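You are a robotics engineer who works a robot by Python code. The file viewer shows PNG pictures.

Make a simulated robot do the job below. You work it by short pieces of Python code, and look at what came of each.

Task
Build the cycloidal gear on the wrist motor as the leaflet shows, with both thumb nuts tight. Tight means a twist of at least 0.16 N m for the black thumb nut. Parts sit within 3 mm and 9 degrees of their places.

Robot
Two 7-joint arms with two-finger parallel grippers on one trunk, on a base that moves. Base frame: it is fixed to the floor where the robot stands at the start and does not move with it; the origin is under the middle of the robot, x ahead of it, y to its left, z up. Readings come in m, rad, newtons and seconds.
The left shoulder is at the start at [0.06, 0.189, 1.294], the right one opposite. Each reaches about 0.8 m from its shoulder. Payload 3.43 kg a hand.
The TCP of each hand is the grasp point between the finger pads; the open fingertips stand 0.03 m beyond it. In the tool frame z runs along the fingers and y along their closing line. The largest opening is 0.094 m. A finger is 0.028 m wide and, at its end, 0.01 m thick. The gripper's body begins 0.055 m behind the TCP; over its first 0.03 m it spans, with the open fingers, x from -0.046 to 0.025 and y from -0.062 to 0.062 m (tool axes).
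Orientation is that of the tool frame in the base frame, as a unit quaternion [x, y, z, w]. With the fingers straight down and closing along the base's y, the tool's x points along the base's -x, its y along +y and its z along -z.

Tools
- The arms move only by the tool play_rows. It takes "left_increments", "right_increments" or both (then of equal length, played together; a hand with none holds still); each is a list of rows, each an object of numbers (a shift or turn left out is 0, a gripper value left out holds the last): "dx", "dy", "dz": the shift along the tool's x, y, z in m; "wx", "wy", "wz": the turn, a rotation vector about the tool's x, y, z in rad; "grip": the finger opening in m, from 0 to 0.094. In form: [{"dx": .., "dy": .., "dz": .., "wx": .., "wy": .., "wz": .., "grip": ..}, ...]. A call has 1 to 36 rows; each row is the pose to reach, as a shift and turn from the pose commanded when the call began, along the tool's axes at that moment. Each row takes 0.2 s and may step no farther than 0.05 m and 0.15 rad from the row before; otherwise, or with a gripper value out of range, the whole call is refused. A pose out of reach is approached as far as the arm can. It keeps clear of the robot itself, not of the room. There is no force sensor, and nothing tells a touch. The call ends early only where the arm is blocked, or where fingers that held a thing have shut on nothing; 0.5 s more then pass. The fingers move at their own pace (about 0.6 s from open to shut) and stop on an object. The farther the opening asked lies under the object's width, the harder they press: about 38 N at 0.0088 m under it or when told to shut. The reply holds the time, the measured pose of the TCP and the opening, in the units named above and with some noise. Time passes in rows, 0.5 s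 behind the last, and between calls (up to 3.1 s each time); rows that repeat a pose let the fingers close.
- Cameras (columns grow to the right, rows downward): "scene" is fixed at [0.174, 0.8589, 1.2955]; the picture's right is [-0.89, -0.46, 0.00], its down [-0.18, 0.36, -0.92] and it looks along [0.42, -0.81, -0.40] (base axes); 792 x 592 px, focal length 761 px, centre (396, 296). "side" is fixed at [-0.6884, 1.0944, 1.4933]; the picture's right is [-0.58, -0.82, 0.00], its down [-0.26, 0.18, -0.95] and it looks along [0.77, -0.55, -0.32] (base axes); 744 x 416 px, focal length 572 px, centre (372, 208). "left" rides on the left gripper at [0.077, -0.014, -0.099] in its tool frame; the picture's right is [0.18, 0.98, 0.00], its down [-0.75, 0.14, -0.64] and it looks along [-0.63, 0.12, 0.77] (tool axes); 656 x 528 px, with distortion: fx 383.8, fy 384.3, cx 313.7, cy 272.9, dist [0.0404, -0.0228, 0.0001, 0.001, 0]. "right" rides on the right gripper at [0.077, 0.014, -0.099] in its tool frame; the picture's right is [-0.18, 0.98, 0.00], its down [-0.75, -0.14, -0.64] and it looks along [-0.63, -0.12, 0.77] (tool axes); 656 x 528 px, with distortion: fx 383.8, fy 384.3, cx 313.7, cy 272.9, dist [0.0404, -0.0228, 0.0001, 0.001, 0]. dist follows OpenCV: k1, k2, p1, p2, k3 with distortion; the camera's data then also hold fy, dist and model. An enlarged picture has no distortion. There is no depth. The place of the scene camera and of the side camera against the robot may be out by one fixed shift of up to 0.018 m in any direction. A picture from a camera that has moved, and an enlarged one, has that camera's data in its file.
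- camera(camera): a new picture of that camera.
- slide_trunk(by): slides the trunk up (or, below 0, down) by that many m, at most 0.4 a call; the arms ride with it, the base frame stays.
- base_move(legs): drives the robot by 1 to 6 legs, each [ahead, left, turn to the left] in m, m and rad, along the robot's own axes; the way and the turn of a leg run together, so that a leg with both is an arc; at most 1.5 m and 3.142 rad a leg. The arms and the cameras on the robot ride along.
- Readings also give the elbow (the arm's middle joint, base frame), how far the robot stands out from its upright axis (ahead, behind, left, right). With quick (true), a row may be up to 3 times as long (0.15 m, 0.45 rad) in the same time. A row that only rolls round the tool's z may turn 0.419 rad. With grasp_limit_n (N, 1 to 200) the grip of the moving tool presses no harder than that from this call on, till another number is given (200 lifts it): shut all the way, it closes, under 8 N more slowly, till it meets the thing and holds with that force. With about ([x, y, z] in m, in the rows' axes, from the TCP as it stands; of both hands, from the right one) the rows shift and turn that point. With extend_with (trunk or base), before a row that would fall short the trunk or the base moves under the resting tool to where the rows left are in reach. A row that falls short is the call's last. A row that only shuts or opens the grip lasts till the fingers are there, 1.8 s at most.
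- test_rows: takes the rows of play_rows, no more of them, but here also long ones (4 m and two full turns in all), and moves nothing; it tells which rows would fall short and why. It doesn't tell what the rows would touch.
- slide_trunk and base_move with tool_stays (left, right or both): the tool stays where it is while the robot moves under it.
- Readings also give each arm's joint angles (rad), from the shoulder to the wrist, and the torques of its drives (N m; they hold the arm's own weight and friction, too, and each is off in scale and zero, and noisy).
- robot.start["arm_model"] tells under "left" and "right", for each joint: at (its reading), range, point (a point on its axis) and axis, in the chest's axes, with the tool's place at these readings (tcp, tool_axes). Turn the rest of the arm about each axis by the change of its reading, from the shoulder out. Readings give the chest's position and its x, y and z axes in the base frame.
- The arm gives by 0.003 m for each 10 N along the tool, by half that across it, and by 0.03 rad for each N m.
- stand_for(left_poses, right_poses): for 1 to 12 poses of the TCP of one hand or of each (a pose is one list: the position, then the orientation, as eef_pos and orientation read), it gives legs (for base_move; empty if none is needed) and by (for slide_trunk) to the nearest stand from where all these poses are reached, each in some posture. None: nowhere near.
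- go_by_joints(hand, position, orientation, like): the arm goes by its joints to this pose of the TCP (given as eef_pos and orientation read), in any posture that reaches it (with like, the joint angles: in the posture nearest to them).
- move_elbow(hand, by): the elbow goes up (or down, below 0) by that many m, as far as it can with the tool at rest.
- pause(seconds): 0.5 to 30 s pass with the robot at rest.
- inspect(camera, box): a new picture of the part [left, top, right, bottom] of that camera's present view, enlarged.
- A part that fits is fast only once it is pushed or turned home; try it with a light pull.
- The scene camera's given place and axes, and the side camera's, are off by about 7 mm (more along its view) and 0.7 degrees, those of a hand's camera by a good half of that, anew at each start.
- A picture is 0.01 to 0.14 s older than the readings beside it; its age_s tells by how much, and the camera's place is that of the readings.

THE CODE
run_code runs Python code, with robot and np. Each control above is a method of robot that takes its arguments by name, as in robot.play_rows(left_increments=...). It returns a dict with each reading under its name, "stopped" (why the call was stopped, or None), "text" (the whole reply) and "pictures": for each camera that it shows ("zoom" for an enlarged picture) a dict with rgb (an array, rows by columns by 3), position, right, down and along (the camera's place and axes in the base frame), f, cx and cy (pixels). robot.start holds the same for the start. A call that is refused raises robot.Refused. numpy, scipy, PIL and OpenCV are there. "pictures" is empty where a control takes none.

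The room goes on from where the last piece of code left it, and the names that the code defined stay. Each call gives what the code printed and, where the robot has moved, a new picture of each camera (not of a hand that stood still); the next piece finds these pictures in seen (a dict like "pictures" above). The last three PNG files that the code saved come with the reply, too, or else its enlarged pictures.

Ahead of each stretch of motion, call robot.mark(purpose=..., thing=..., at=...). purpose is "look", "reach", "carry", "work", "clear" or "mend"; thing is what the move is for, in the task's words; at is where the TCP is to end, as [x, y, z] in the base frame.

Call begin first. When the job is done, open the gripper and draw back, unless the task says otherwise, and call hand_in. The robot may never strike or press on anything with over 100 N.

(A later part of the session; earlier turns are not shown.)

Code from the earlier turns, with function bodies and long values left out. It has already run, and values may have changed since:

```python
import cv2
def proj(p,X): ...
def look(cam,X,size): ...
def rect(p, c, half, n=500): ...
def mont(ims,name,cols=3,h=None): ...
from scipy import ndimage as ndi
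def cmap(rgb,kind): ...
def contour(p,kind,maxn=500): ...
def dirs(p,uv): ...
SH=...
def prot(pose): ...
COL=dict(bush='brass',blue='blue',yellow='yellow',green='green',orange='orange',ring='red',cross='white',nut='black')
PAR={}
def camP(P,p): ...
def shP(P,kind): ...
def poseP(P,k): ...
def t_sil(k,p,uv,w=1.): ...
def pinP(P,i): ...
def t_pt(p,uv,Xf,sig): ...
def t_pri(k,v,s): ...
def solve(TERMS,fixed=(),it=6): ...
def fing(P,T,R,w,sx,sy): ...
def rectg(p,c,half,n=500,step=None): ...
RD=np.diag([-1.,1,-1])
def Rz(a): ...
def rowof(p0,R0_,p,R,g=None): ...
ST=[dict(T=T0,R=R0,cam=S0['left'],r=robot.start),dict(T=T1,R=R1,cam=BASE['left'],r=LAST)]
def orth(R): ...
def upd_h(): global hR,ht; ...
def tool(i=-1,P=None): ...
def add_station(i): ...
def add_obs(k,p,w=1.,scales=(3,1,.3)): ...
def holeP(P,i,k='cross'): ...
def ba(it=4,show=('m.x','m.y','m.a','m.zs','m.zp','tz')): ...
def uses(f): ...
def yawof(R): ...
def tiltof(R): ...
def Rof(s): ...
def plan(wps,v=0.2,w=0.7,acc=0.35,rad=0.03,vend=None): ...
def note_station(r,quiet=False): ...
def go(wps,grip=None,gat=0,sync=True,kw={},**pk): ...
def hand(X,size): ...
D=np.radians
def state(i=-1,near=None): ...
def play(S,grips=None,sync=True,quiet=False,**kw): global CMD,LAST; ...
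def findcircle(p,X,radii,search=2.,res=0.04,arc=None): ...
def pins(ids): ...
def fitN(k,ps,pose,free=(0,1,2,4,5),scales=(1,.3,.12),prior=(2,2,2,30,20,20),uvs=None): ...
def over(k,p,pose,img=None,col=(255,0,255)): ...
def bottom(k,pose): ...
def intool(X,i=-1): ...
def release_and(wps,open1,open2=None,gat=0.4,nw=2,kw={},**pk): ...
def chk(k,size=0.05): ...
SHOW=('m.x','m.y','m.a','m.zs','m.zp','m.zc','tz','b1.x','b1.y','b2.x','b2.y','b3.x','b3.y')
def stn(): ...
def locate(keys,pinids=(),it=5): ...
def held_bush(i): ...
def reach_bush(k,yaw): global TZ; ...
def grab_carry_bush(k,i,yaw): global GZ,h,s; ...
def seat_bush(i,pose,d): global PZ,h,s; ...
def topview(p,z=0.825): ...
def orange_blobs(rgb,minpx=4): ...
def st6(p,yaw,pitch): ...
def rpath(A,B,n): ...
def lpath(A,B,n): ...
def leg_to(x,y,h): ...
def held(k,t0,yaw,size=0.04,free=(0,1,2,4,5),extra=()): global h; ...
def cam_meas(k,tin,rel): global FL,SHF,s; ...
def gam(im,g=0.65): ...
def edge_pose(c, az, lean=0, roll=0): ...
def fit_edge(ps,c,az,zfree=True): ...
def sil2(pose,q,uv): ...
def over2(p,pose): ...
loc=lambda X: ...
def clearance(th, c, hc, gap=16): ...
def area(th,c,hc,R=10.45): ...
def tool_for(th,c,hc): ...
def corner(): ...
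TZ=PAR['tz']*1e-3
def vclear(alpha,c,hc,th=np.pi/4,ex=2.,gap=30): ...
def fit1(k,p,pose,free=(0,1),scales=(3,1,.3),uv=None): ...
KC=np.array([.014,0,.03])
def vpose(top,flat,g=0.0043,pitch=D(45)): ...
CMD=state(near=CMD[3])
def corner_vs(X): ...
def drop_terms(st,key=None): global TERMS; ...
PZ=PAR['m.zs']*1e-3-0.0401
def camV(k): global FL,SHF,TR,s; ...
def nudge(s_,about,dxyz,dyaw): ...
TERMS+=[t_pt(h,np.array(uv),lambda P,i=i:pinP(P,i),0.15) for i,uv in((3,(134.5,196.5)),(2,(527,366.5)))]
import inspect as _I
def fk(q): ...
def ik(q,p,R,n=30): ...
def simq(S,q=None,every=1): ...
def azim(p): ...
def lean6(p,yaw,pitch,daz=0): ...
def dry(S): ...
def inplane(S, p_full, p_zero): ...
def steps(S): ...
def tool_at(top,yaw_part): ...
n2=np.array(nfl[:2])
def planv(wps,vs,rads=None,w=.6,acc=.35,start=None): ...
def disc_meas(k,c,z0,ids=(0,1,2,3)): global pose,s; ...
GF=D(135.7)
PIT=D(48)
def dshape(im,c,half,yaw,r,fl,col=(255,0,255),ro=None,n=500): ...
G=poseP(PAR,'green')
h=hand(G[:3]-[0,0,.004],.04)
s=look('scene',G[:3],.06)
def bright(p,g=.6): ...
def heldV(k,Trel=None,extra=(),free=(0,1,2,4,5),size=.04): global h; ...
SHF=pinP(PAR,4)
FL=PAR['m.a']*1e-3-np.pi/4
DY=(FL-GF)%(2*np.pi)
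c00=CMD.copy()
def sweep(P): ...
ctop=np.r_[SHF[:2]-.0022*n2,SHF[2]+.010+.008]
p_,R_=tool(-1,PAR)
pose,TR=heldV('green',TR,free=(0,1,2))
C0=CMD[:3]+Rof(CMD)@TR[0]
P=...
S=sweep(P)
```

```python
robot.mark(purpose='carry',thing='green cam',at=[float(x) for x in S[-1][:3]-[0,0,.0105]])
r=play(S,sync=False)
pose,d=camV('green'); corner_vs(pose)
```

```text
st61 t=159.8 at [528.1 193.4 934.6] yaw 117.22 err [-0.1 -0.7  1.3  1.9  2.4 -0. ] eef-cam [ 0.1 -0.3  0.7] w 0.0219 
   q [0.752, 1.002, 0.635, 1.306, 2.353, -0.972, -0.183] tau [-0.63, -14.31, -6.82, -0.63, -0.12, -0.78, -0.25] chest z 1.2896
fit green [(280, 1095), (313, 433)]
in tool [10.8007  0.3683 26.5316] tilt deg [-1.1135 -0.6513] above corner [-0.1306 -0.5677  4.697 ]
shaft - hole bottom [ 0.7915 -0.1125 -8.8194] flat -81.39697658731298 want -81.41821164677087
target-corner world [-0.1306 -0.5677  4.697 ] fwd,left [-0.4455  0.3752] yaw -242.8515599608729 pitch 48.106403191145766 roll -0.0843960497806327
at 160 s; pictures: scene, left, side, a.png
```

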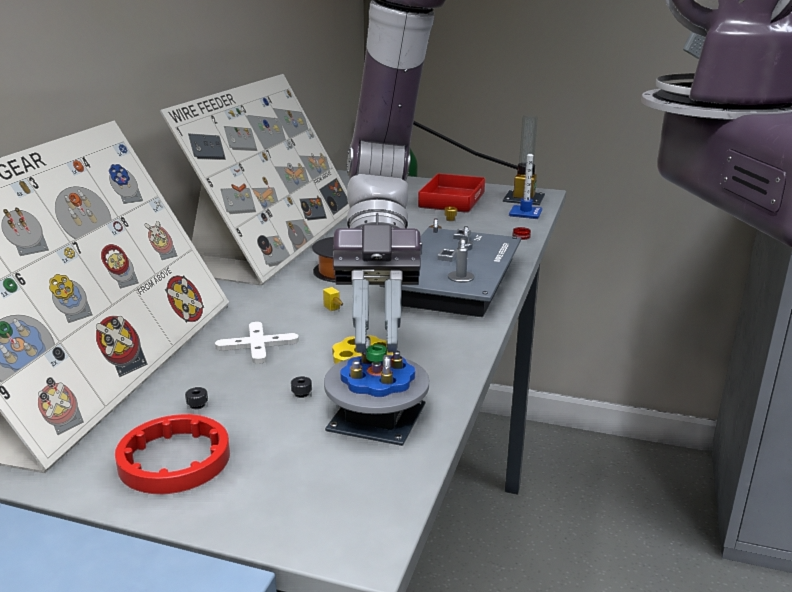

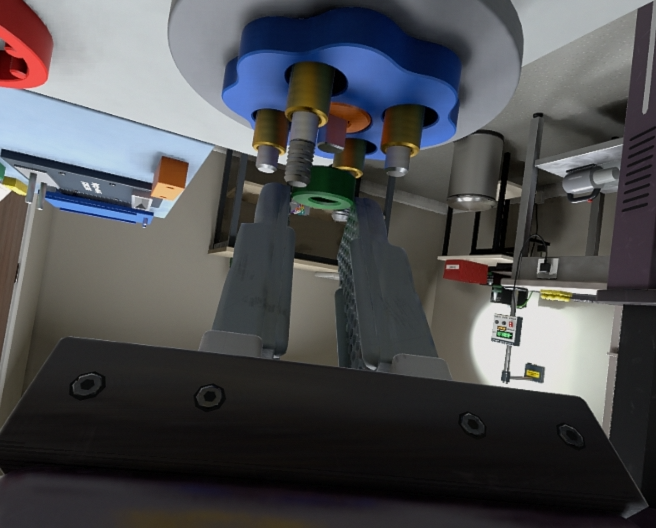

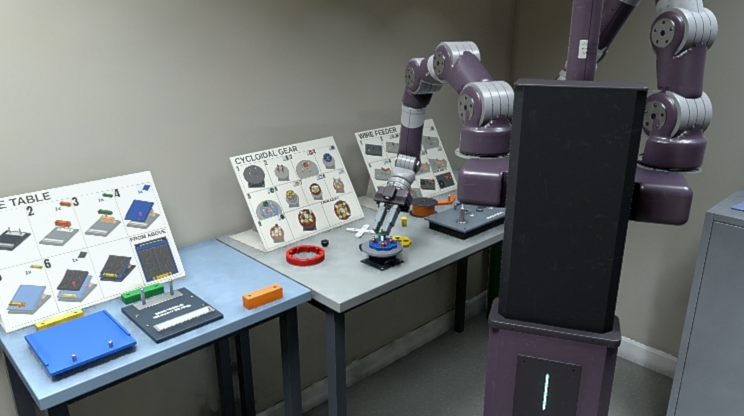

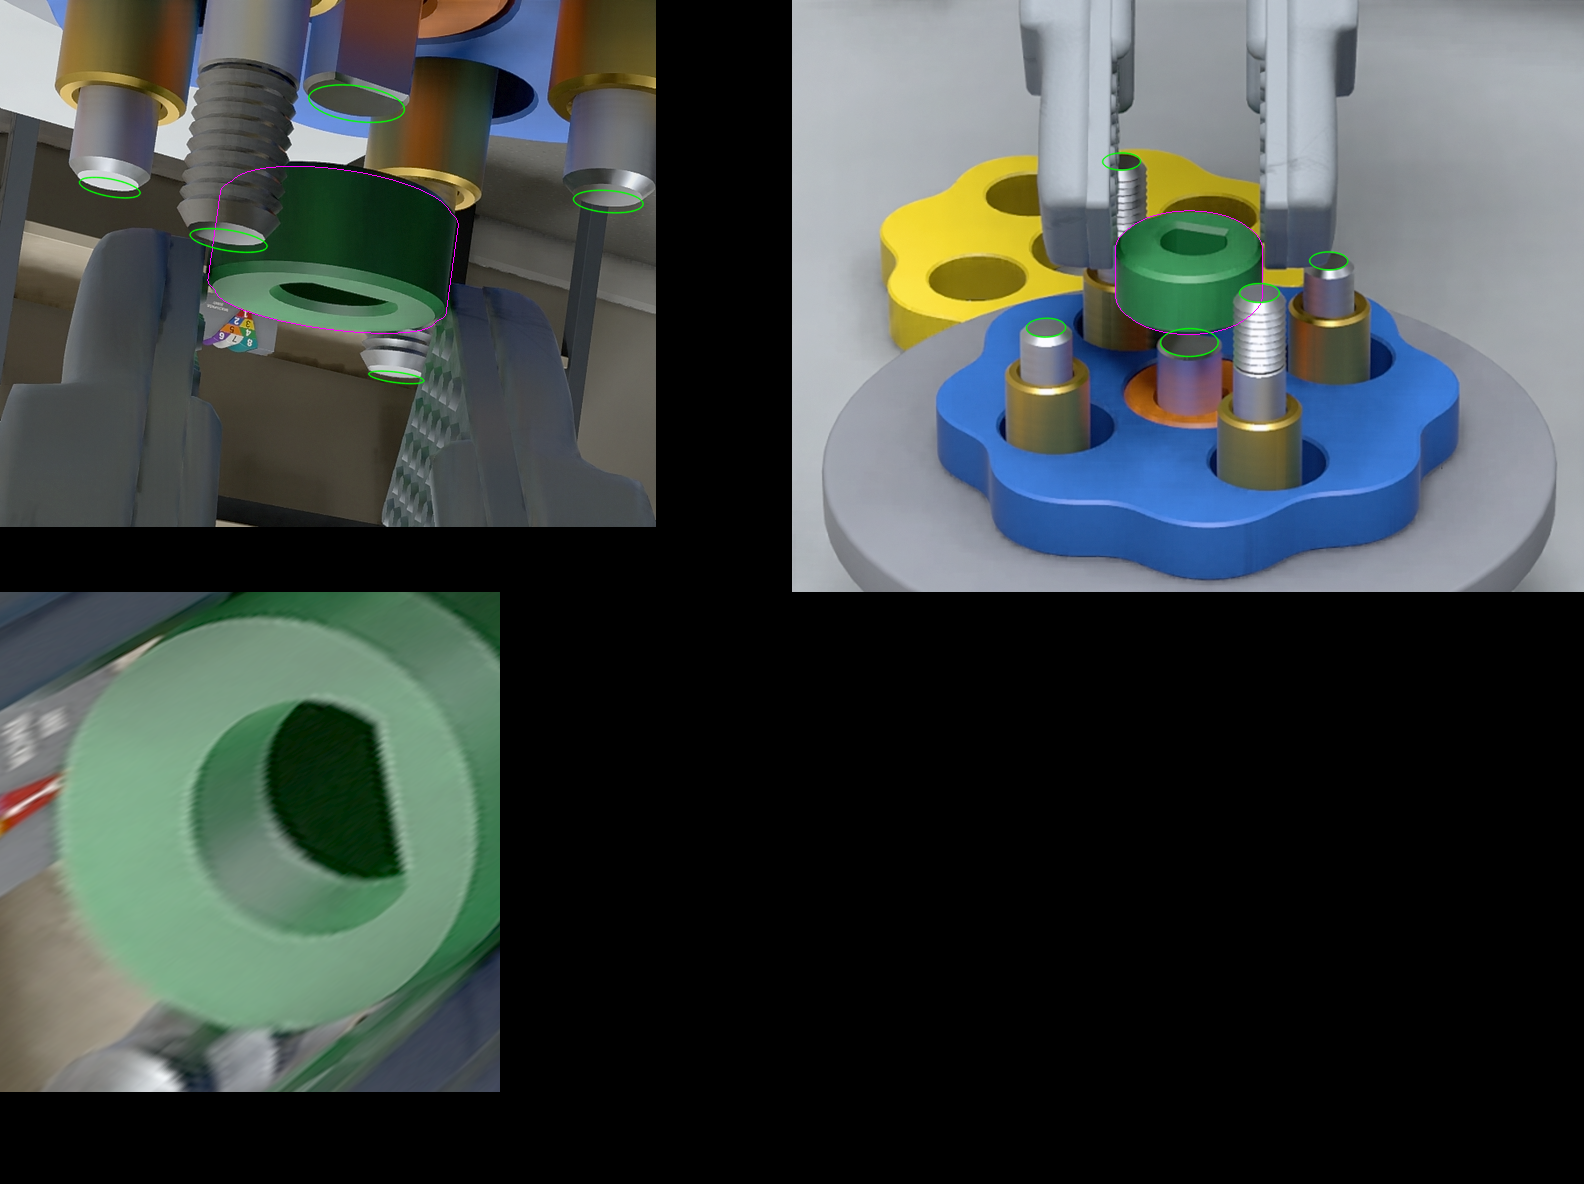

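```python
from scipy.optimize import minimize
def pin_lock(p,ids=(0,1,2,3,4),w=.1):
    q=camP(PAR,p); a=cv2.GaussianBlur(gam(p['rgb'],.7).astype(np.float32),(0,0),1.0); gy,gx=np.gradient(a,axis=(0,1)); t=np.linspace(0,2*np.pi,61); H_,W_=a.shape[:2]
    cur=[]
    for i in ids:
        X=pinP(PAR,i)
        if i<4: cur+=[X+2.97*np.stack([np.cos(t),np.sin(t),0*t],1)*1e-3]
        else: cur+=[X+np.stack([np.minimum(4.4*np.cos(t),2.55),4.4*np.sin(t),0*t],1)@Rz(FL).T*1e-3]
    ctr=np.mean([pinP(PAR,i) for i in ids],0); e3=ctr-q['position']; e3/=np.linalg.norm(e3); e1=np.cross([0,0,1],e3); e1/=np.linalg.norm(e1); E=np.stack([e1,np.cross(e3,e1),e3])
    def sc(v):
        tot=0
        for c in cur:
            uv=proj(q,c+v@E*1e-3)-.5; tg_=np.diff(uv,axis=0); m=(uv[1:]+uv[:-1])/2; n=np.stack([tg_[:,1],-tg_[:,0]],1); L=np.linalg.norm(n,axis=1); n/=L[:,None]
            g=np.stack([ndi.map_coordinates(gx[...,k],[m[:,1],m[:,0]],order=1)*n[:,0]+ndi.map_coordinates(gy[...,k],[m[:,1],m[:,0]],order=1)*n[:,1] for k in range(3)],1)
            tot+=(np.sqrt(np.linalg.norm(g,axis=1))*L).sum()/L.sum()
        return -tot
    gr=np.arange(-1.8,1.81,.12); best=min(((sc(np.array([x,y,0.])),x,y) for x in gr for y in gr))
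    v0=np.array([best[1],best[2],0.]); v=minimize(lambda v:sc(v)+.3*v[2]**2,v0,method='Nelder-Mead',options=dict(initial_simplex=np.r_[[v0],v0+np.diag([.1,.1,.5])],xatol=.01,fatol=.005)).x
    print('pin lock',v.round(2),round(sc(v),1))
    for i in ids: TERMS.append(t_pt(p,proj(q,pinP(PAR,i)+v@E*1e-3)[0],lambda P,i=i:pinP(P,i),w))
    upd_h(); ba(3,[])
pin_lock(h); pose,d=camV('green'); corner_vs(pose)
s2=look('scene',pose[:3],.03); pose_s=fitN('green',[s2],pose,free=(0,1,2,4,5),prior=(1,1,.3,30,30,30)); print((pose_s-pose)*1e3)
mont([dshape(gam(rect(camP(PAR,s2),pose_s,.0125),.8),2.2*n2,12.5,FL,6.0,4.2,ro=10.5),dshape(gam(rect(camP(PAR,s2),SHF,.007),.8),[0,0],7,FL,4.4,2.55),dshape(gam(rect(camP(PAR,h),pose,.0125),.8),2.2*n2,12.5,FL,6.0,4.2,ro=10.5)],'b.png',3)
```

```text
pin lock [-0.2  -0.55  0.24] -28.8
cost 738.5 
left [ 0.0199 -2.6744 -0.1054  4.8667 -3.5647  0.9477] scene [-2.2776 -2.0743 15.2973 -3.0286 14.6603 -0.7472]
fit green [(406, 1127), (262, 434)]
in tool [10.2553  0.2422 27.4387] tilt deg [-1.5566 -1.2071] above corner [-0.4916  0.4136  4.4977]
shaft - hole bottom [ 1.175  -0.8691 -8.9906] flat -81.3897155519479 want -81.41821164677087
target-corner world [-0.4916  0.4136  4.4977] fwd,left [0.5923 0.2486] yaw -242.84434266053825 pitch 48.12652720734309 roll -0.0819882736329836
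fit green [(324, 436)]
[ 0.3727 -0.5075  0.0857  0.     37.1078 25.4563]
at 160 s; pictures: a.png, b.png
```

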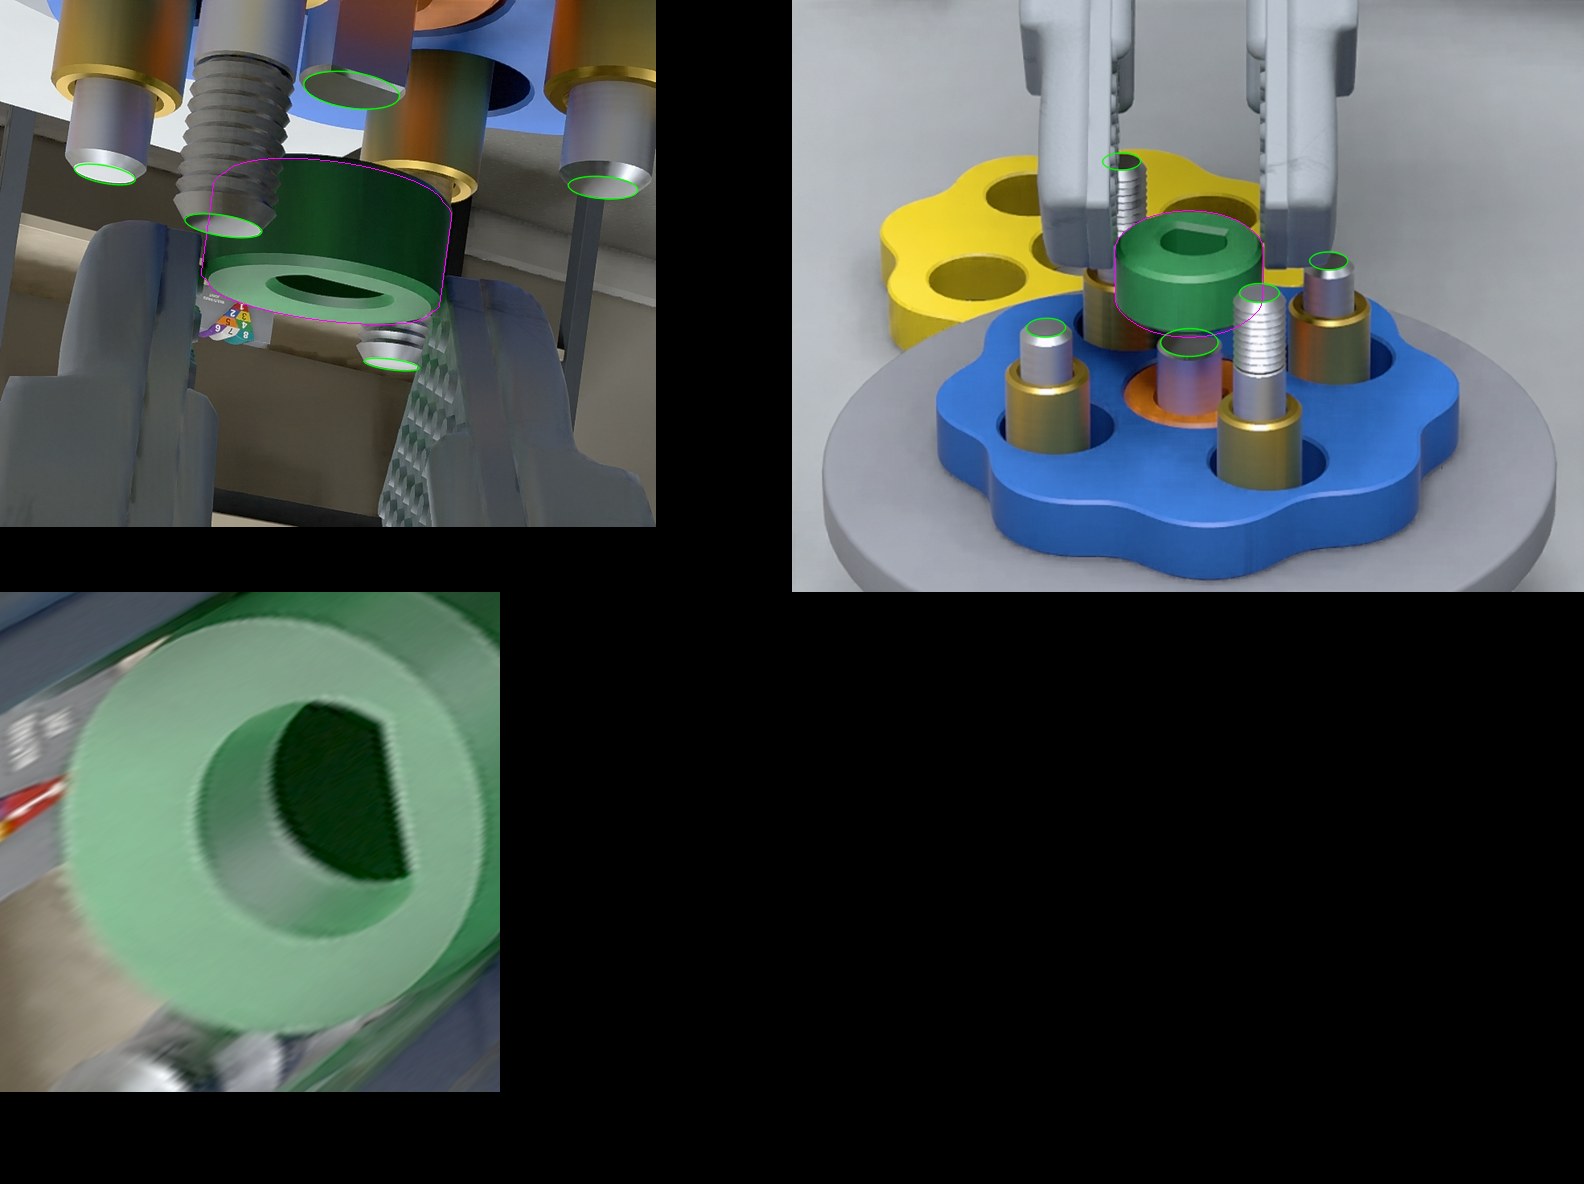

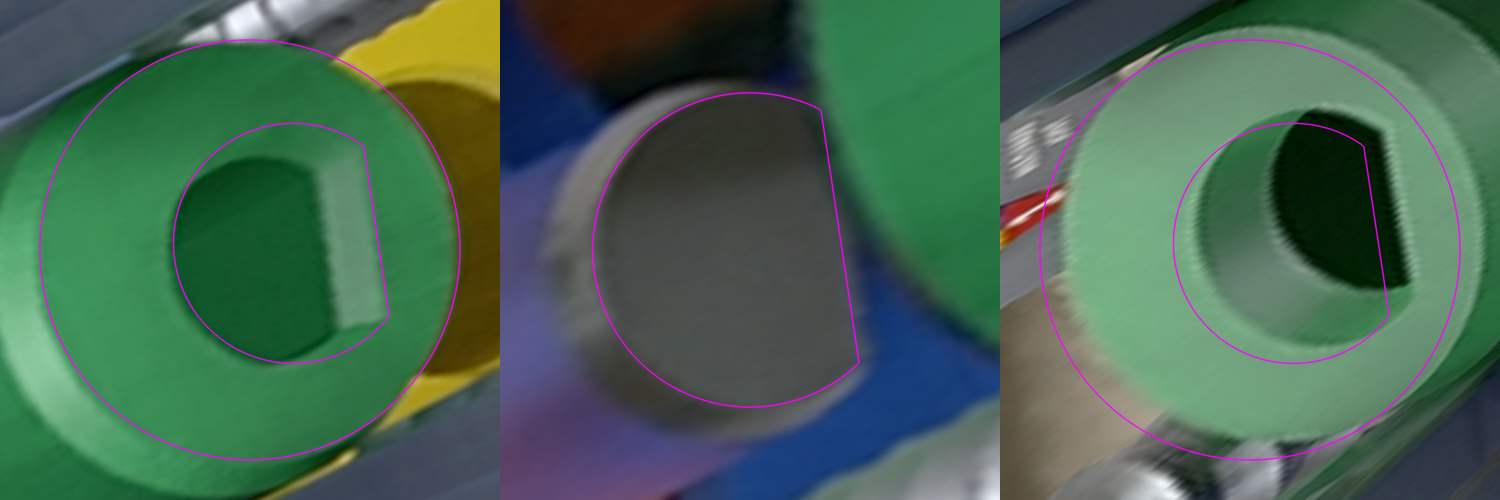

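```python
def edge_lock(ps,curves,pose,free=(0,1,2),sig=(1,1,1,30,30,30),rng=1.0,blurs=(3,1.2)):
    # curves: per picture a list of polylines (mm, in the part's frame); gradient match
    pose=np.array(pose,float); free=list(free); sig=np.array(sig,float)[free]; p0=pose.copy()
    for bl in blurs:
        dat=[]
        for p in ps:
            q=camP(PAR,p); ppm=q['f']*1e-3/np.linalg.norm(pose[:3]-q['position']); a=cv2.GaussianBlur(gam(p['rgb'],.7).astype(np.float32),(0,0),max(.8,bl*ppm/12)); gy,gx=np.gradient(a,axis=(0,1)); dat.append((q,gx*bl,gy*bl))
        def sc(v):
            pp=pose.copy(); pp[free]+=v*sig*1e-3; R=prot(pp); tot=0
            for (q,gx,gy),cs in zip(dat,curves):
                for c in cs:
                    uv=proj(q,pp[:3]+c@R.T*1e-3)-.5; tg_=np.diff(uv,axis=0); m=((uv[1:]+uv[:-1])/2).astype(np.float32); n=np.stack([tg_[:,1],-tg_[:,0]],1); L=np.linalg.norm(n,axis=1)+1e-9; n/=L[:,None]
                    g=cv2.remap(gx,m[None,:,0],m[None,:,1],cv2.INTER_LINEAR)[0]*n[:,:1]+cv2.remap(gy,m[None,:,0],m[None,:,1],cv2.INTER_LINEAR)[0]*n[:,1:]
                    tot+=(np.sqrt(np.linalg.norm(g,axis=1))*L).sum()/L.sum()
            return -tot+.1*((((pp-p0)*1e3)[free]/sig)**2).sum()
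        n=len(free); v0=np.zeros(n)
        if bl==blurs[0]:
            rs=np.random.RandomState(0); C=np.r_[[v0],rs.uniform(-rng,rng,(500,n))*[1 if f<3 else .3 for f in free]]; v0=C[np.argmin([sc(c) for c in C])]
        v=minimize(sc,v0,method='Nelder-Mead',options=dict(initial_simplex=np.r_[[v0],v0+.15*np.eye(n)],xatol=.01,fatol=.003)).x; e=sc(v); pose[free]+=v*sig*1e-3
    print('edge lock',((pose-p0)*1e3).round(2),round(e,1)); return pose
def circ(r,z=0,c=(0,0),a0=0,a1=2*np.pi,fl=99):
    t=np.linspace(a0,a1,61); return np.stack([np.minimum(r*np.cos(t),fl)+c[0],r*np.sin(t)+c[1],0*t+z],1)
def drawc(p,pose,cs,im=None,col=(255,0,255)):
    im=gam(p['rgb'],.7) if im is None else im; q=camP(PAR,p)
    for c in cs: cv2.polylines(im,[((proj(q,pose[:3]+c@prot(pose).T*1e-3)-.5)*16).astype(np.int32)],False,col,1,cv2.LINE_AA,4)
    return im
def green_meas():
    global h,s,TR,pose
    add_station(len(ST)-1); p_,R_=tool(-1,PAR); h=hand(p_+R_@TR[0]-[0,0,.002],.05); pin_lock(h,(0,1,2,3)); p_,R_=tool(-1,PAR); Rw=R_@TR[1]@RD; pose=np.r_[p_+R_@TR[0],yawof(Rw),tiltof(Rw)]
    s=look('scene',pose[:3]-[0,0,.005],.03); top=[circ(10.45),circ(6.,c=(2.2,0),fl=4.2)]; ah=D(-62)-FL
    cs=[top+[circ(11.29,-.85,a0=ah-1.2,a1=ah+1.2)],top+[circ(11.29,z,a0=ah+np.pi-1.2,a1=ah+np.pi+1.2) for z in(-.85,-9.15)]]
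    pose=edge_lock([h,s],cs,pose,free=(0,1,2,3,4,5),rng=.7); TR=(R_.T@(pose[:3]-p_),R_.T@prot(pose)); SHF=pinP(PAR,4)
    d=SHF-(pose[:3]+prot(pose)@np.array([.0022,0,-.010])); print('shaft-hole',d*1e3,'flat',np.degrees(pose[3]),'tilt',np.degrees(pose[4:]),'corner above plate',(p_+R_@KC-PZ)[2]*1e3); corner_vs(pose)
    mont([drawc(p,np.r_[0,0,0,0,0,0.],[circ(3)+pinP(PAR,i)*1e3 for i in range(4)],drawc(p,pose,c),(0,255,0)) for p,c in zip((h,s),cs)],'a.png',2); return d
p_,R_=tool(-1,PAR); TR=(R_.T@(pose[:3]+np.array([.45,-.77,-.16])*1e-3-p_),R_.T@prot(np.r_[0,0,0,FL,0,0]))
d=green_meas()
if np.linalg.norm(d[:2]*1e3-[.85,-.25])<.7:
    c0=CMD.copy(); S=planv([c0+[.85*d[0],.85*d[1],-.003,0,0,0],c0+[.85*d[0],.85*d[1],d[2]+.001,0,0,0]],[.02,.02],[.002]); r=play(S,sync=False); d=green_meas()
```

```text
pin lock [-0.01 -0.05 -0.09] -23.9
cost 734.0 
left [ 0.0181 -2.6741 -0.1021  4.8603 -3.5676  0.9516] scene [-2.2829 -2.0741 15.3106 -3.0292 14.6697 -0.7457]
edge lock [-0.05  0.21  0.   -1.92  0.96 -6.26] -36.5
shaft-hole [ 0.9329 -0.4167 -8.9366] flat -81.52802030187044 tilt [ 0.055  -0.3585] corner above plate 34.0514890275665
target-corner world [-0.0942 -0.148   4.342 ] fwd,left [-0.0887  0.1513] yaw -242.84417483004006 pitch 48.126595495510855 roll -0.08153083520019741
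st62 t=160.8 at [528.3 194.  924.9] yaw 117.12 err [-0.6  0.3 -0.5  0.1  3.4 -0.6] eef-cam [ 0.1 -0.3  0.6] w 0.0219 
   q [0.75, 1.033, 0.632, 1.283, 2.351, -0.969, -0.18] tau [-0.58, -14.17, -6.64, -0.69, -0.12, -0.76, -0.23] chest z 1.2896
pin lock [-0.49 -1.33  0.9 ] -16.0
cost 757.3 
left [ 0.0273 -2.6541 -0.1031  4.8587 -3.5934  0.9419] scene [-2.3026 -2.0402 15.285  -3.0242 14.6669 -0.745 ]
edge lock [ 0.32 -0.54  0.15  3.03 -2.13 -1.95] -35.4
shaft-hole [ 0.3205 -0.01   -0.2197] flat -81.43640353412579 tilt [ 0.028  -0.3985] corner above plate 25.156278918304075
target-corner world [ 0.2329 -0.6963  4.4909] fwd,left [-0.7261  0.1095] yaw -242.92577313796752 pitch 48.24425702999592 roll -0.061203289435191224
at 161 s; pictures: scene, left, side, a.png
```

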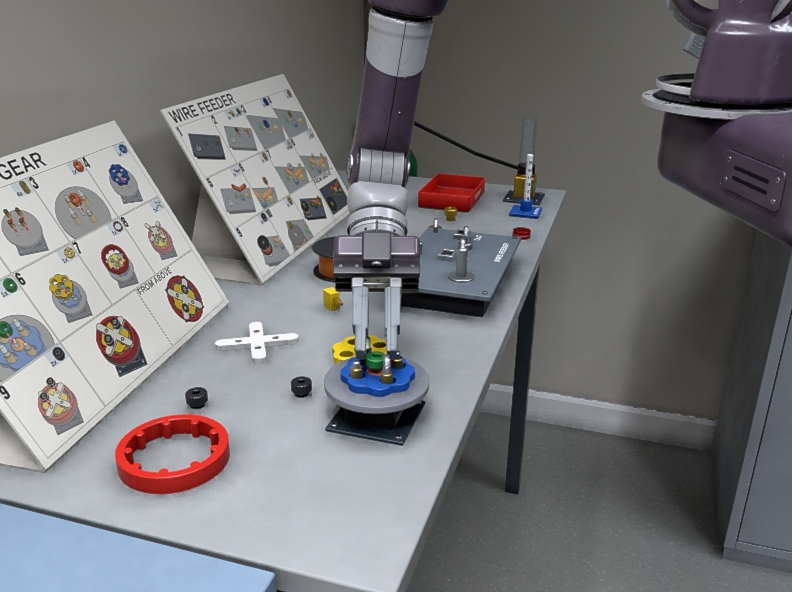

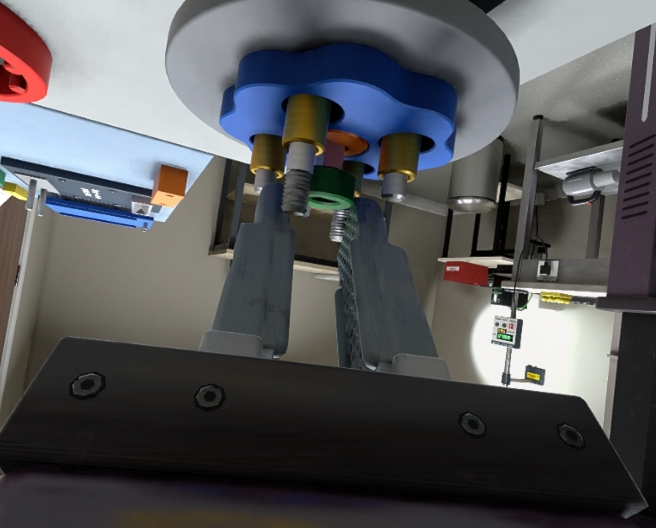

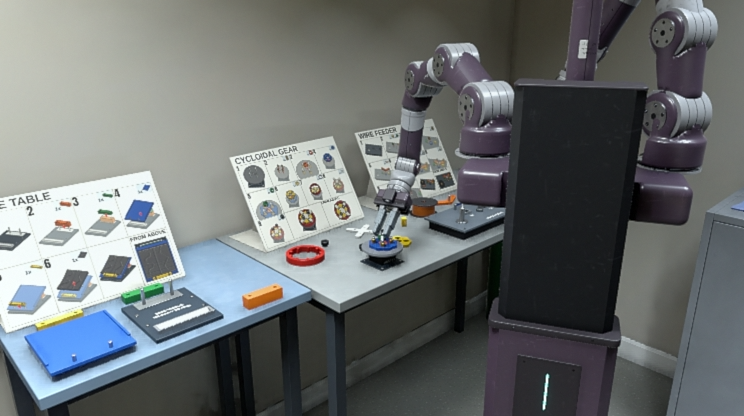

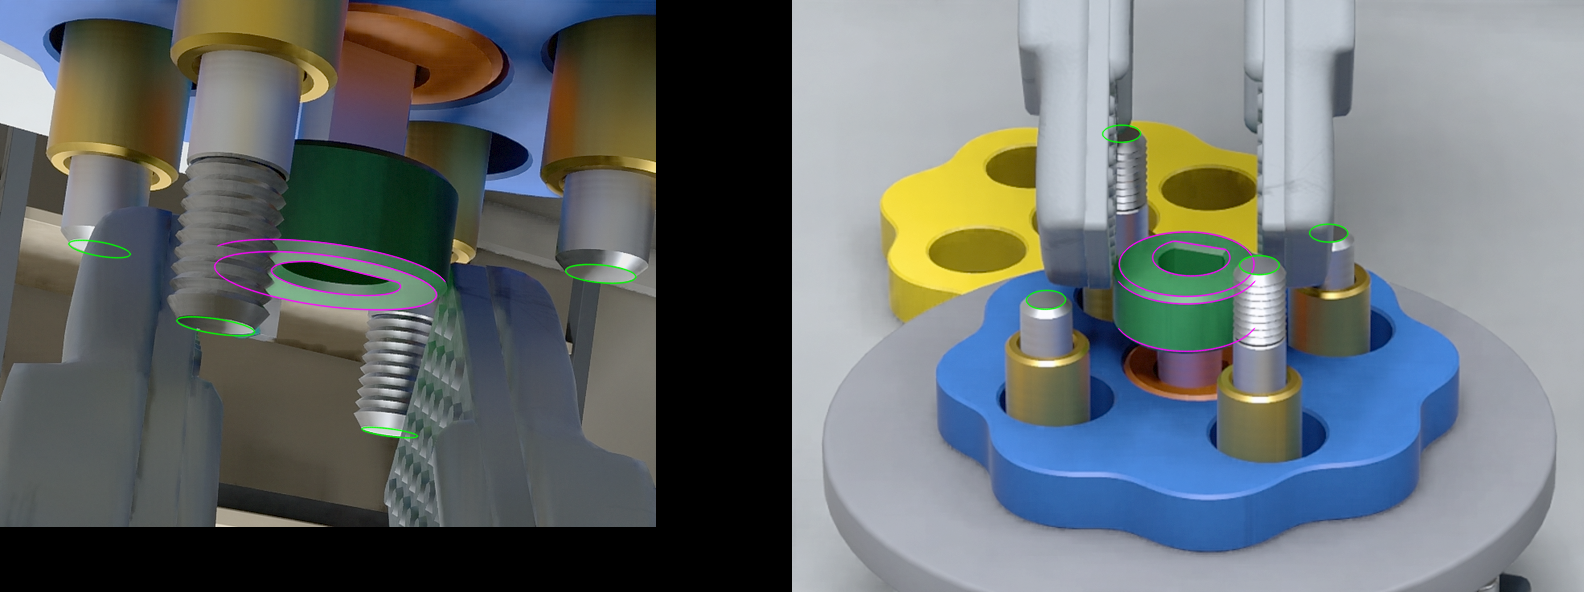

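```python
c0=CMD.copy(); r=play([c0+[.0003,0,-.0006,0,0,0],c0+[.0003,0,-.0015,0,0,0],c0+[.0003,0,-.0024,0,0,0],c0+[.0003,0,-.003,0,0,0]],sync=False); d=green_meas()
```

```text
st63 t=161.9 at [528.5 193.3 921.8] yaw 117.11 err [-0.7 -0.5 -0.6  0.   3.3 -0.4] eef-cam [-0.1  0.3  0.3] w 0.0219 
   q [0.75, 1.045, 0.628, 1.272, 2.351, -0.97, -0.182] tau [-0.96, -13.77, -7.42, -1.23, -0.18, -0.73, -0.24] chest z 1.2896
pin lock [ 0.44 -1.2   0.09] -16.2
cost 755.4 
left [ 0.0163 -2.645  -0.0821  4.8624 -3.5777  0.9519] scene [-2.3154 -2.0103 15.3089 -3.0258 14.6805 -0.7431]
edge lock [-0.17  0.32 -0.09 -1.08 -1.9   0.15] -34.7
shaft-hole [-0.2615  0.1689  2.8361] flat -81.5259126522312 tilt [-0.0926 -0.3719] corner above plate 22.1433011705785
target-corner world [ 0.0661 -0.3797  4.402 ] fwd,left [-0.3682  0.1138] yaw -242.9536374381644 pitch 48.24225049479748 roll -0.040030360183619614
at 162 s; pictures: scene, left, side, a.png
```

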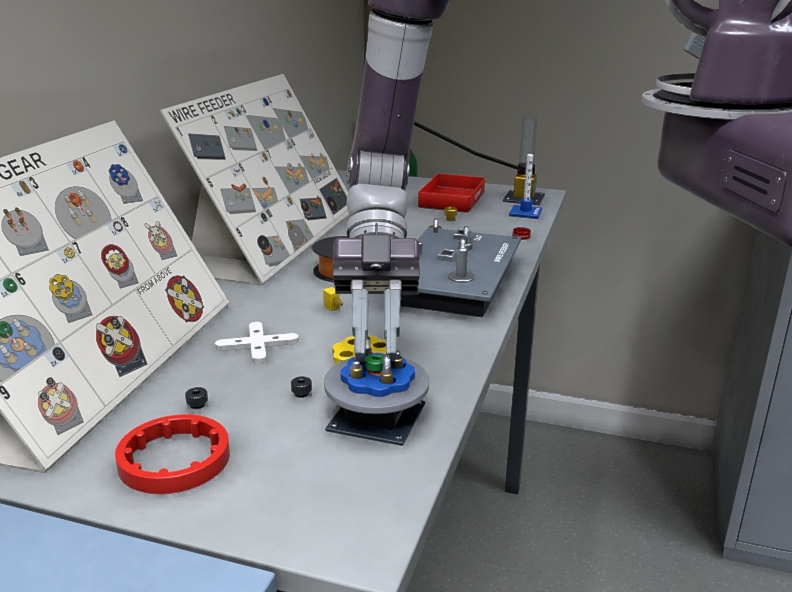

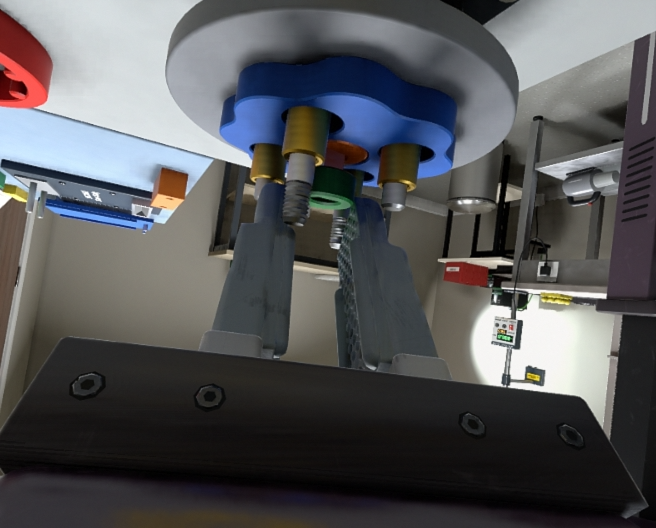

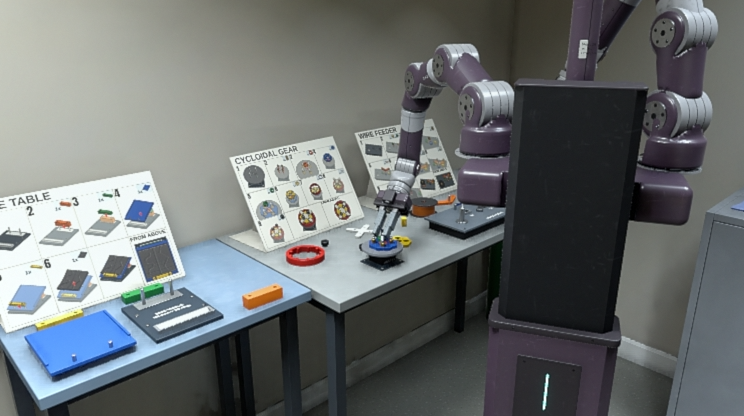

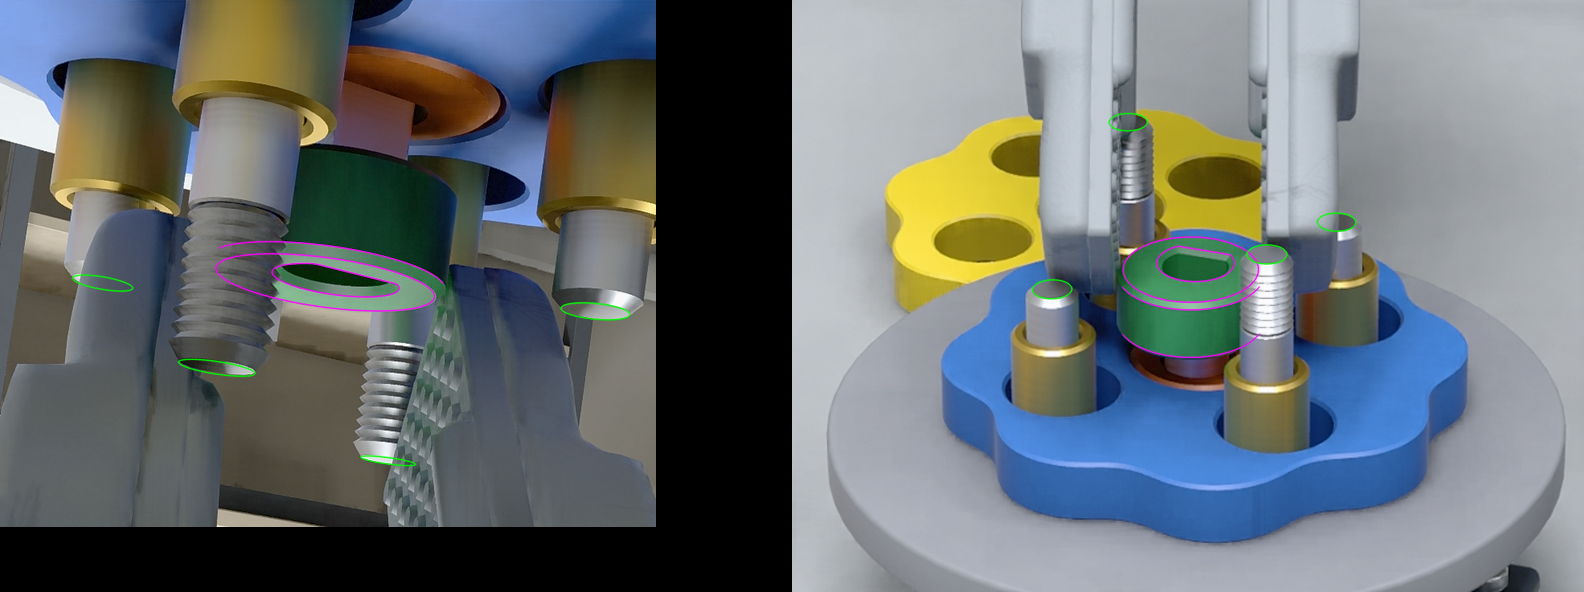

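```python
robot.mark(purpose='clear',thing='green cam',at=[float(x) for x in CMD[:3]])
r=play([CMD.copy()],{0:0.028},sync=False)
s=look('scene',SHF+[0,0,-.004],.06); h=hand(SHF-[0,0,.004],.055)
mont([gam(h['rgb'],.8),gam(s['rgb'],.8)],'a.png',2)
Y=poseP(PAR,'yellow'); print(Y,np.degrees(Y[3]),np.degrees(azim(Y)))
```

```text
st64 t=162.5 at [528.5 193.4 921.8] yaw 117.01 err [-0.7 -0.4 -0.5 -1.8  4.2 -1.8] eef-cam [-0.   0.3  0.3] w 0.0278 
   q [0.75, 1.045, 0.628, 1.272, 2.353, -0.97, -0.183] tau [-0.65, -14.21, -6.93, -0.72, -0.09, -0.78, -0.26] chest z 1.2896
[ 0.6066  0.0821  0.8299 -0.5731] -32.8348585312683 -7.259435034888085
at 163 s; pictures: scene, left, side, a.png
```

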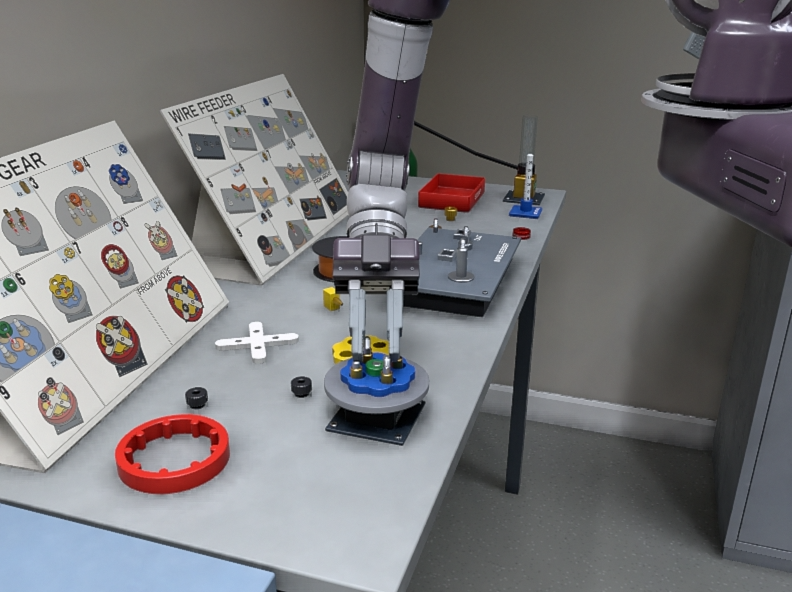

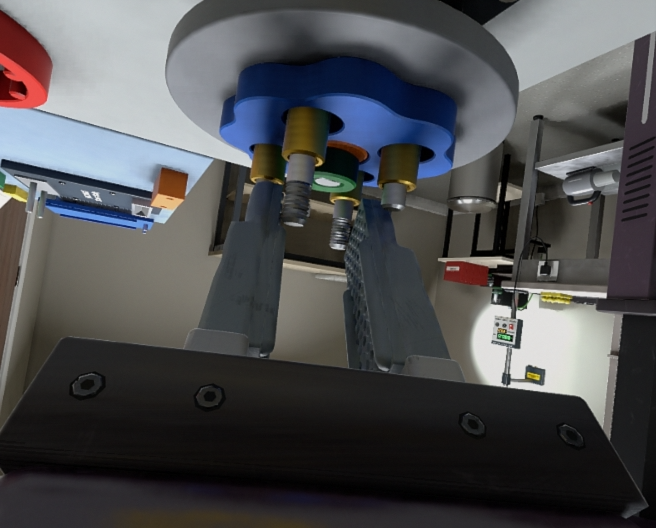

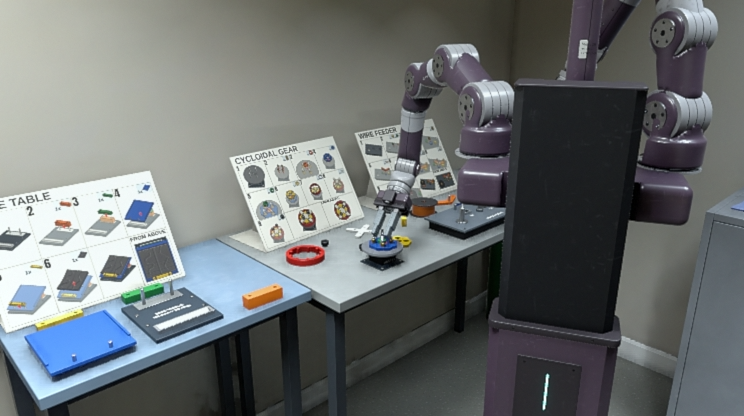

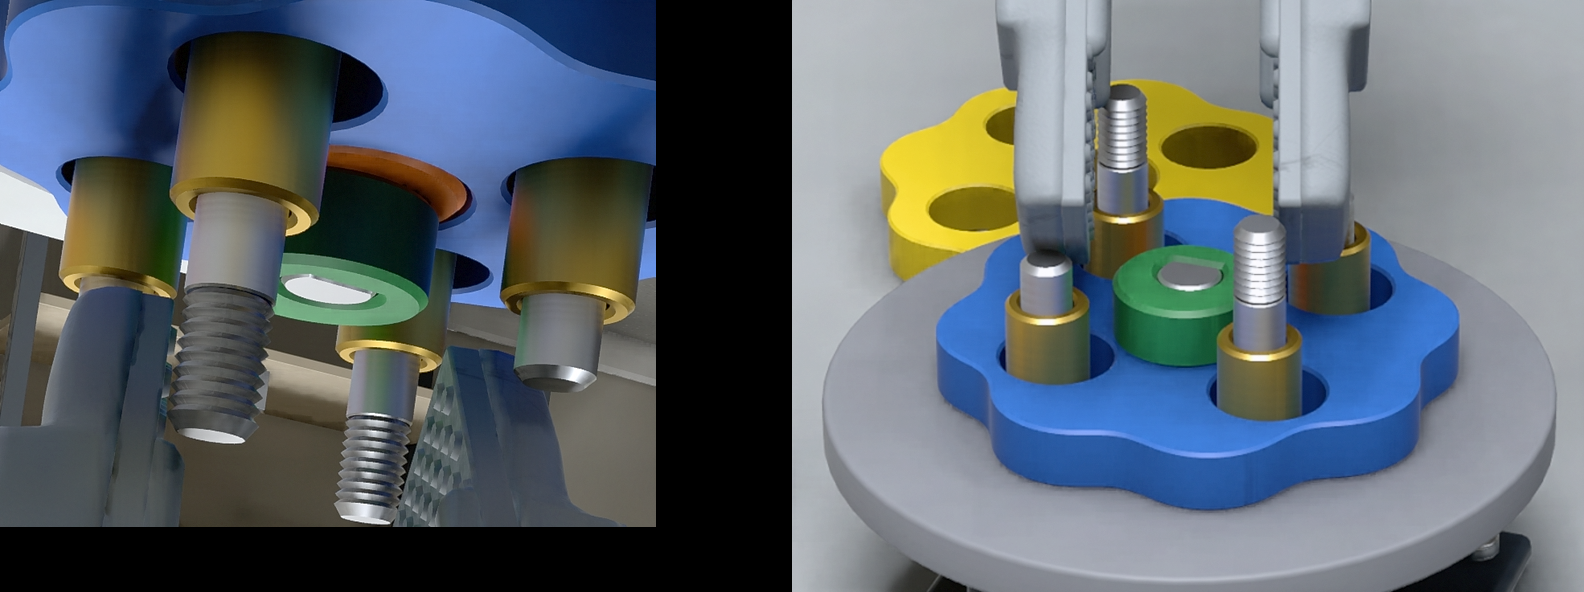

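```python
gpose=edge_lock([s],[[circ(10.45),circ(6.,c=(2.2,0),fl=4.2)]+[circ(11.29,z,a0=D(118)-FL-1.2,a1=D(118)-FL+.5) for z in(-.85,-9.15)]],np.r_[SHF[:2]-.0022*n2,PZ+.0197,FL,0,0],free=(0,1,2),sig=(.5,.5,.3,1,1,1)); print((gpose[:3]-SHF)*1e3)
yY=Y[3]+np.pi/8; c0=CMD.copy(); dz0=c0[3]-azim(c0)
# plan in (x,y,z,yaw,pitch,0)
P=planv([np.r_[c0[:2],.975,c0[3],PIT,0],np.r_[Y[:2]+[-.012,.018],.975,yY+.3,.38,0],np.r_[Y[:2],.93,yY,0,0],np.r_[Y[:2],TZ+.055,yY,0,0]],[.15,.2,.2,.15],[.02,.04,.02],start=np.r_[c0[:4],PIT,0],w=.68)
S=[]
for p in P:
    f_=np.clip((p[3]-(yY+.3))/(c0[3]-(yY+.3)),0,1); S.append(lean6(p[:3],p[3],p[4],dz0*f_))
print(len(S),steps(S)); print(np.round(S,3)); dry(S); simq(S,every=3)
sy=look('scene',Y[:3],.1); mont([over('yellow',sy,Y)],'a.png',1)
```

```text
edge lock [-0.06  0.03 -0.05  0.    0.    0.  ] -20.6
[-0.3934  2.2092  0.1938]
24 (np.float64(0.03036642763872012), 0.1368468660121363)
[[ 0.529  0.194  0.929  2.044  0.746  0.382]
 [ 0.529  0.194  0.949  2.044  0.746  0.382]
 [ 0.531  0.191  0.975  1.994  0.755  0.334]
 [ 0.535  0.185  0.975  1.866  0.766  0.214]
 [ 0.54   0.179  0.975  1.738  0.759  0.098]
 [ 0.544  0.173  0.975  1.61   0.734 -0.011]
 [ 0.548  0.166  0.975  1.482  0.695 -0.111]
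 [ 0.553  0.16   0.975  1.354  0.643 -0.2  ]
 [ 0.557  0.154  0.975  1.226  0.581 -0.276]
 [ 0.561  0.148  0.975  1.098  0.511 -0.339]
 [ 0.566  0.141  0.975  0.97   0.435 -0.387]
 [ 0.57   0.135  0.975  0.841  0.357 -0.421]
 [ 0.574  0.129  0.975  0.713  0.278 -0.441]
 [ 0.579  0.123  0.975  0.585  0.201 -0.448]
 [ 0.583  0.117  0.975  0.457  0.129 -0.442]
 [ 0.587  0.11   0.975  0.329  0.062 -0.425]
 [ 0.592  0.104  0.975  0.202  0.002 -0.396]
 [ 0.596  0.098  0.969  0.089 -0.029 -0.328]
 [ 0.599  0.093  0.957  0.002 -0.023 -0.23 ]
 [ 0.603  0.088  0.945 -0.079 -0.014 -0.127]
 [ 0.606  0.083  0.931 -0.16  -0.003 -0.026]
 [ 0.607  0.082  0.901 -0.18   0.     0.   ]
 [ 0.607  0.082  0.881 -0.18   0.     0.   ]
 [ 0.607  0.082  0.875 -0.18   0.     0.   ]]
every row is in reach
0 [ 0.75  1.03  0.62  1.28  2.36 -0.98 -0.2 ] 
3 [ 0.7   0.81  0.69  1.46  2.23 -0.9  -0.19] 
6 [ 0.64  0.64  0.83  1.57  1.83 -0.72 -0.07] 
9 [ 0.66  0.48  1.    1.61  1.35 -0.6   0.02] 
12 [ 0.74  0.34  1.14  1.58  0.88 -0.47  0.03] 
15 [ 0.83  0.25  1.23  1.49  0.41 -0.27  0.02] 
18 [ 0.85  0.35  1.23  1.25 -0.    0.08  0.11] 
21 [ 0.82  0.71  1.06  0.99 -0.    0.38 -0.05] 
23 [ 0.82  0.81  1.04  0.93 -0.    0.36 -0.05]
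at 163 s; pictures: scene, side, a.png
```

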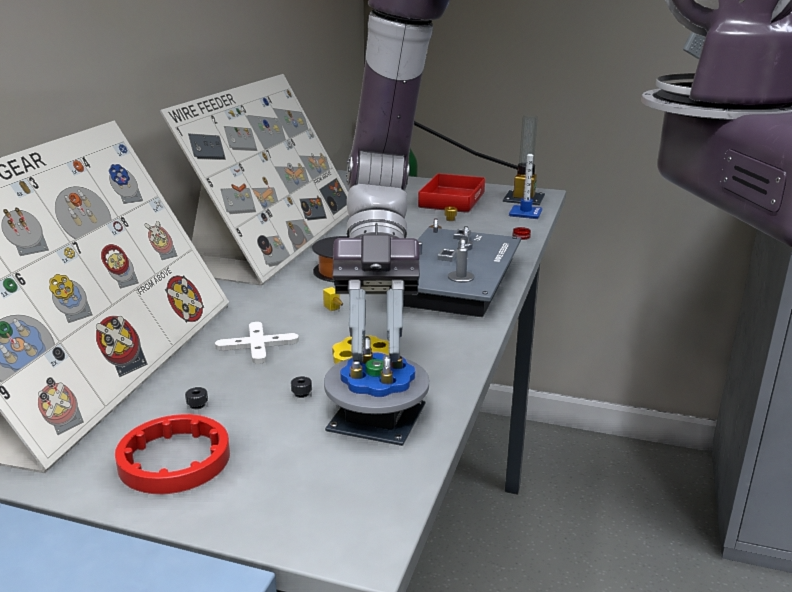

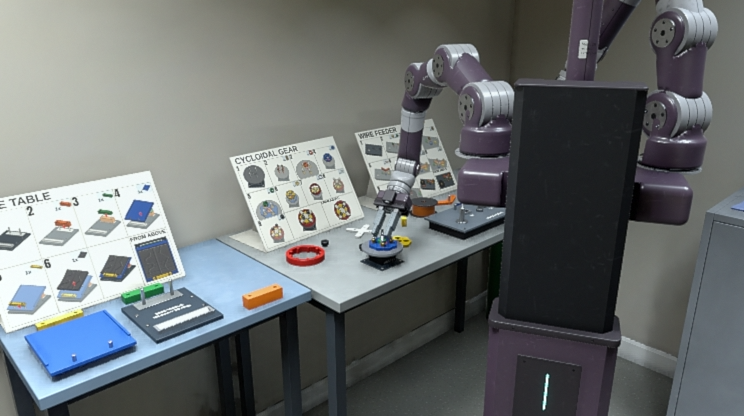

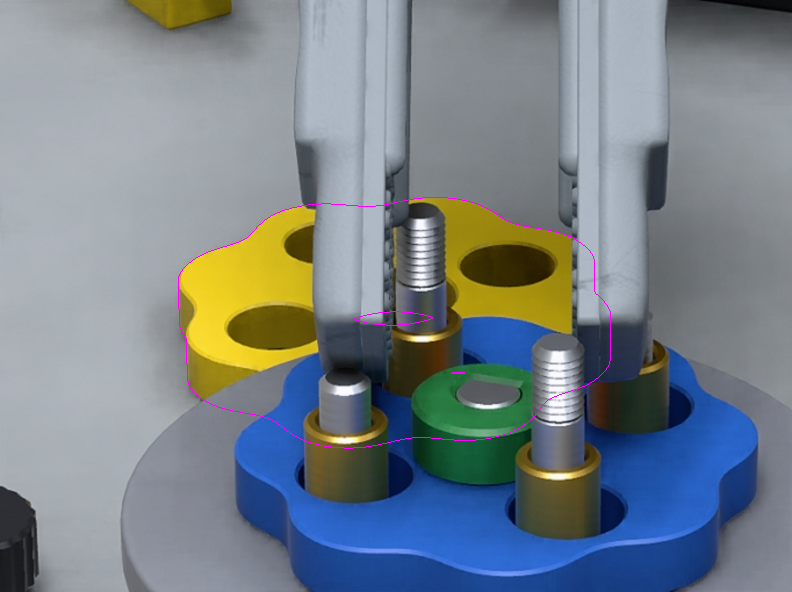

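```python
robot.mark(purpose='reach',thing='yellow disc',at=[float(Y[0]),float(Y[1]),float(TZ+.0325)])
r=play(S,{8:.094})
locate(['yellow']); Y=poseP(PAR,'yellow'); print(intool(Y),np.degrees(Y[3]))
s=look('scene',SHF,.04)
cs=[circ(10.45),circ(6.,c=(2.2,0),fl=4.2)]+[circ(11.29,z,a0=D(118)-FL-1.2,a1=D(118)-FL+.5) for z in(-.85,-9.15)]
gpose=edge_lock([s],[cs],gpose,free=(0,1,2),sig=(.5,.5,.3,1,1,1)); SHF=pinP(PAR,4); print((gpose[:3]-SHF)*1e3)
mont([drawc(s,gpose,cs),dshape(gam(rect(camP(PAR,s),SHF,.014),.8),[0,0],14,FL,4.4,2.55)],'a.png',2)
```

```text
st65 t=167.8 at [606.3  81.5 875. ] yaw -10.10 err [-0.3 -0.6  0.3  4.2  1.4  0.2] eef-cam [-0.7 -0.  -0.8] w 0.0938 
   q [0.815, 0.817, 1.016, 0.972, -0.005, 0.337, -0.04] tau [-0.29, -14.26, -7.76, -1.85, 0.18, 0.0, -0.3] chest z 1.2909
yellow left [1.1 0.8 0.  0.7] 2351 0.09
cost 741.6 m.x=523.18(0.18) m.y=202.47(0.17) m.a=-635.63(0.88) m.zs=909.95(0.21) m.zp=898.00(0.21) m.zc=889.40(0.23) tz=819.72(0.22) b1.x=433.50(0.22) b1.y=389.49(0.22) b2.x=457.90(0.21) b2.y=320.78(0.19) b3.x=493.27(0.20) b3.y=279.30(0.19)
left [ 0.0056 -2.661  -0.0768  4.9068 -3.5701  0.9433] scene [-2.3193 -1.9885 15.3045 -3.0143 14.6645 -0.7486]
station [-0.63 -0.71 -0.24  1.19 -0.62  0.03] [-0.35 -1.09  0.62]
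[-0.2094  1.3013 45.4514] -32.833398359468845
edge lock [0.02 0.09 0.05 0.   0.   0.  ] -20.5
[-0.4054  2.2796  0.3175]
at 168 s; pictures: scene, left, side, a.png
```

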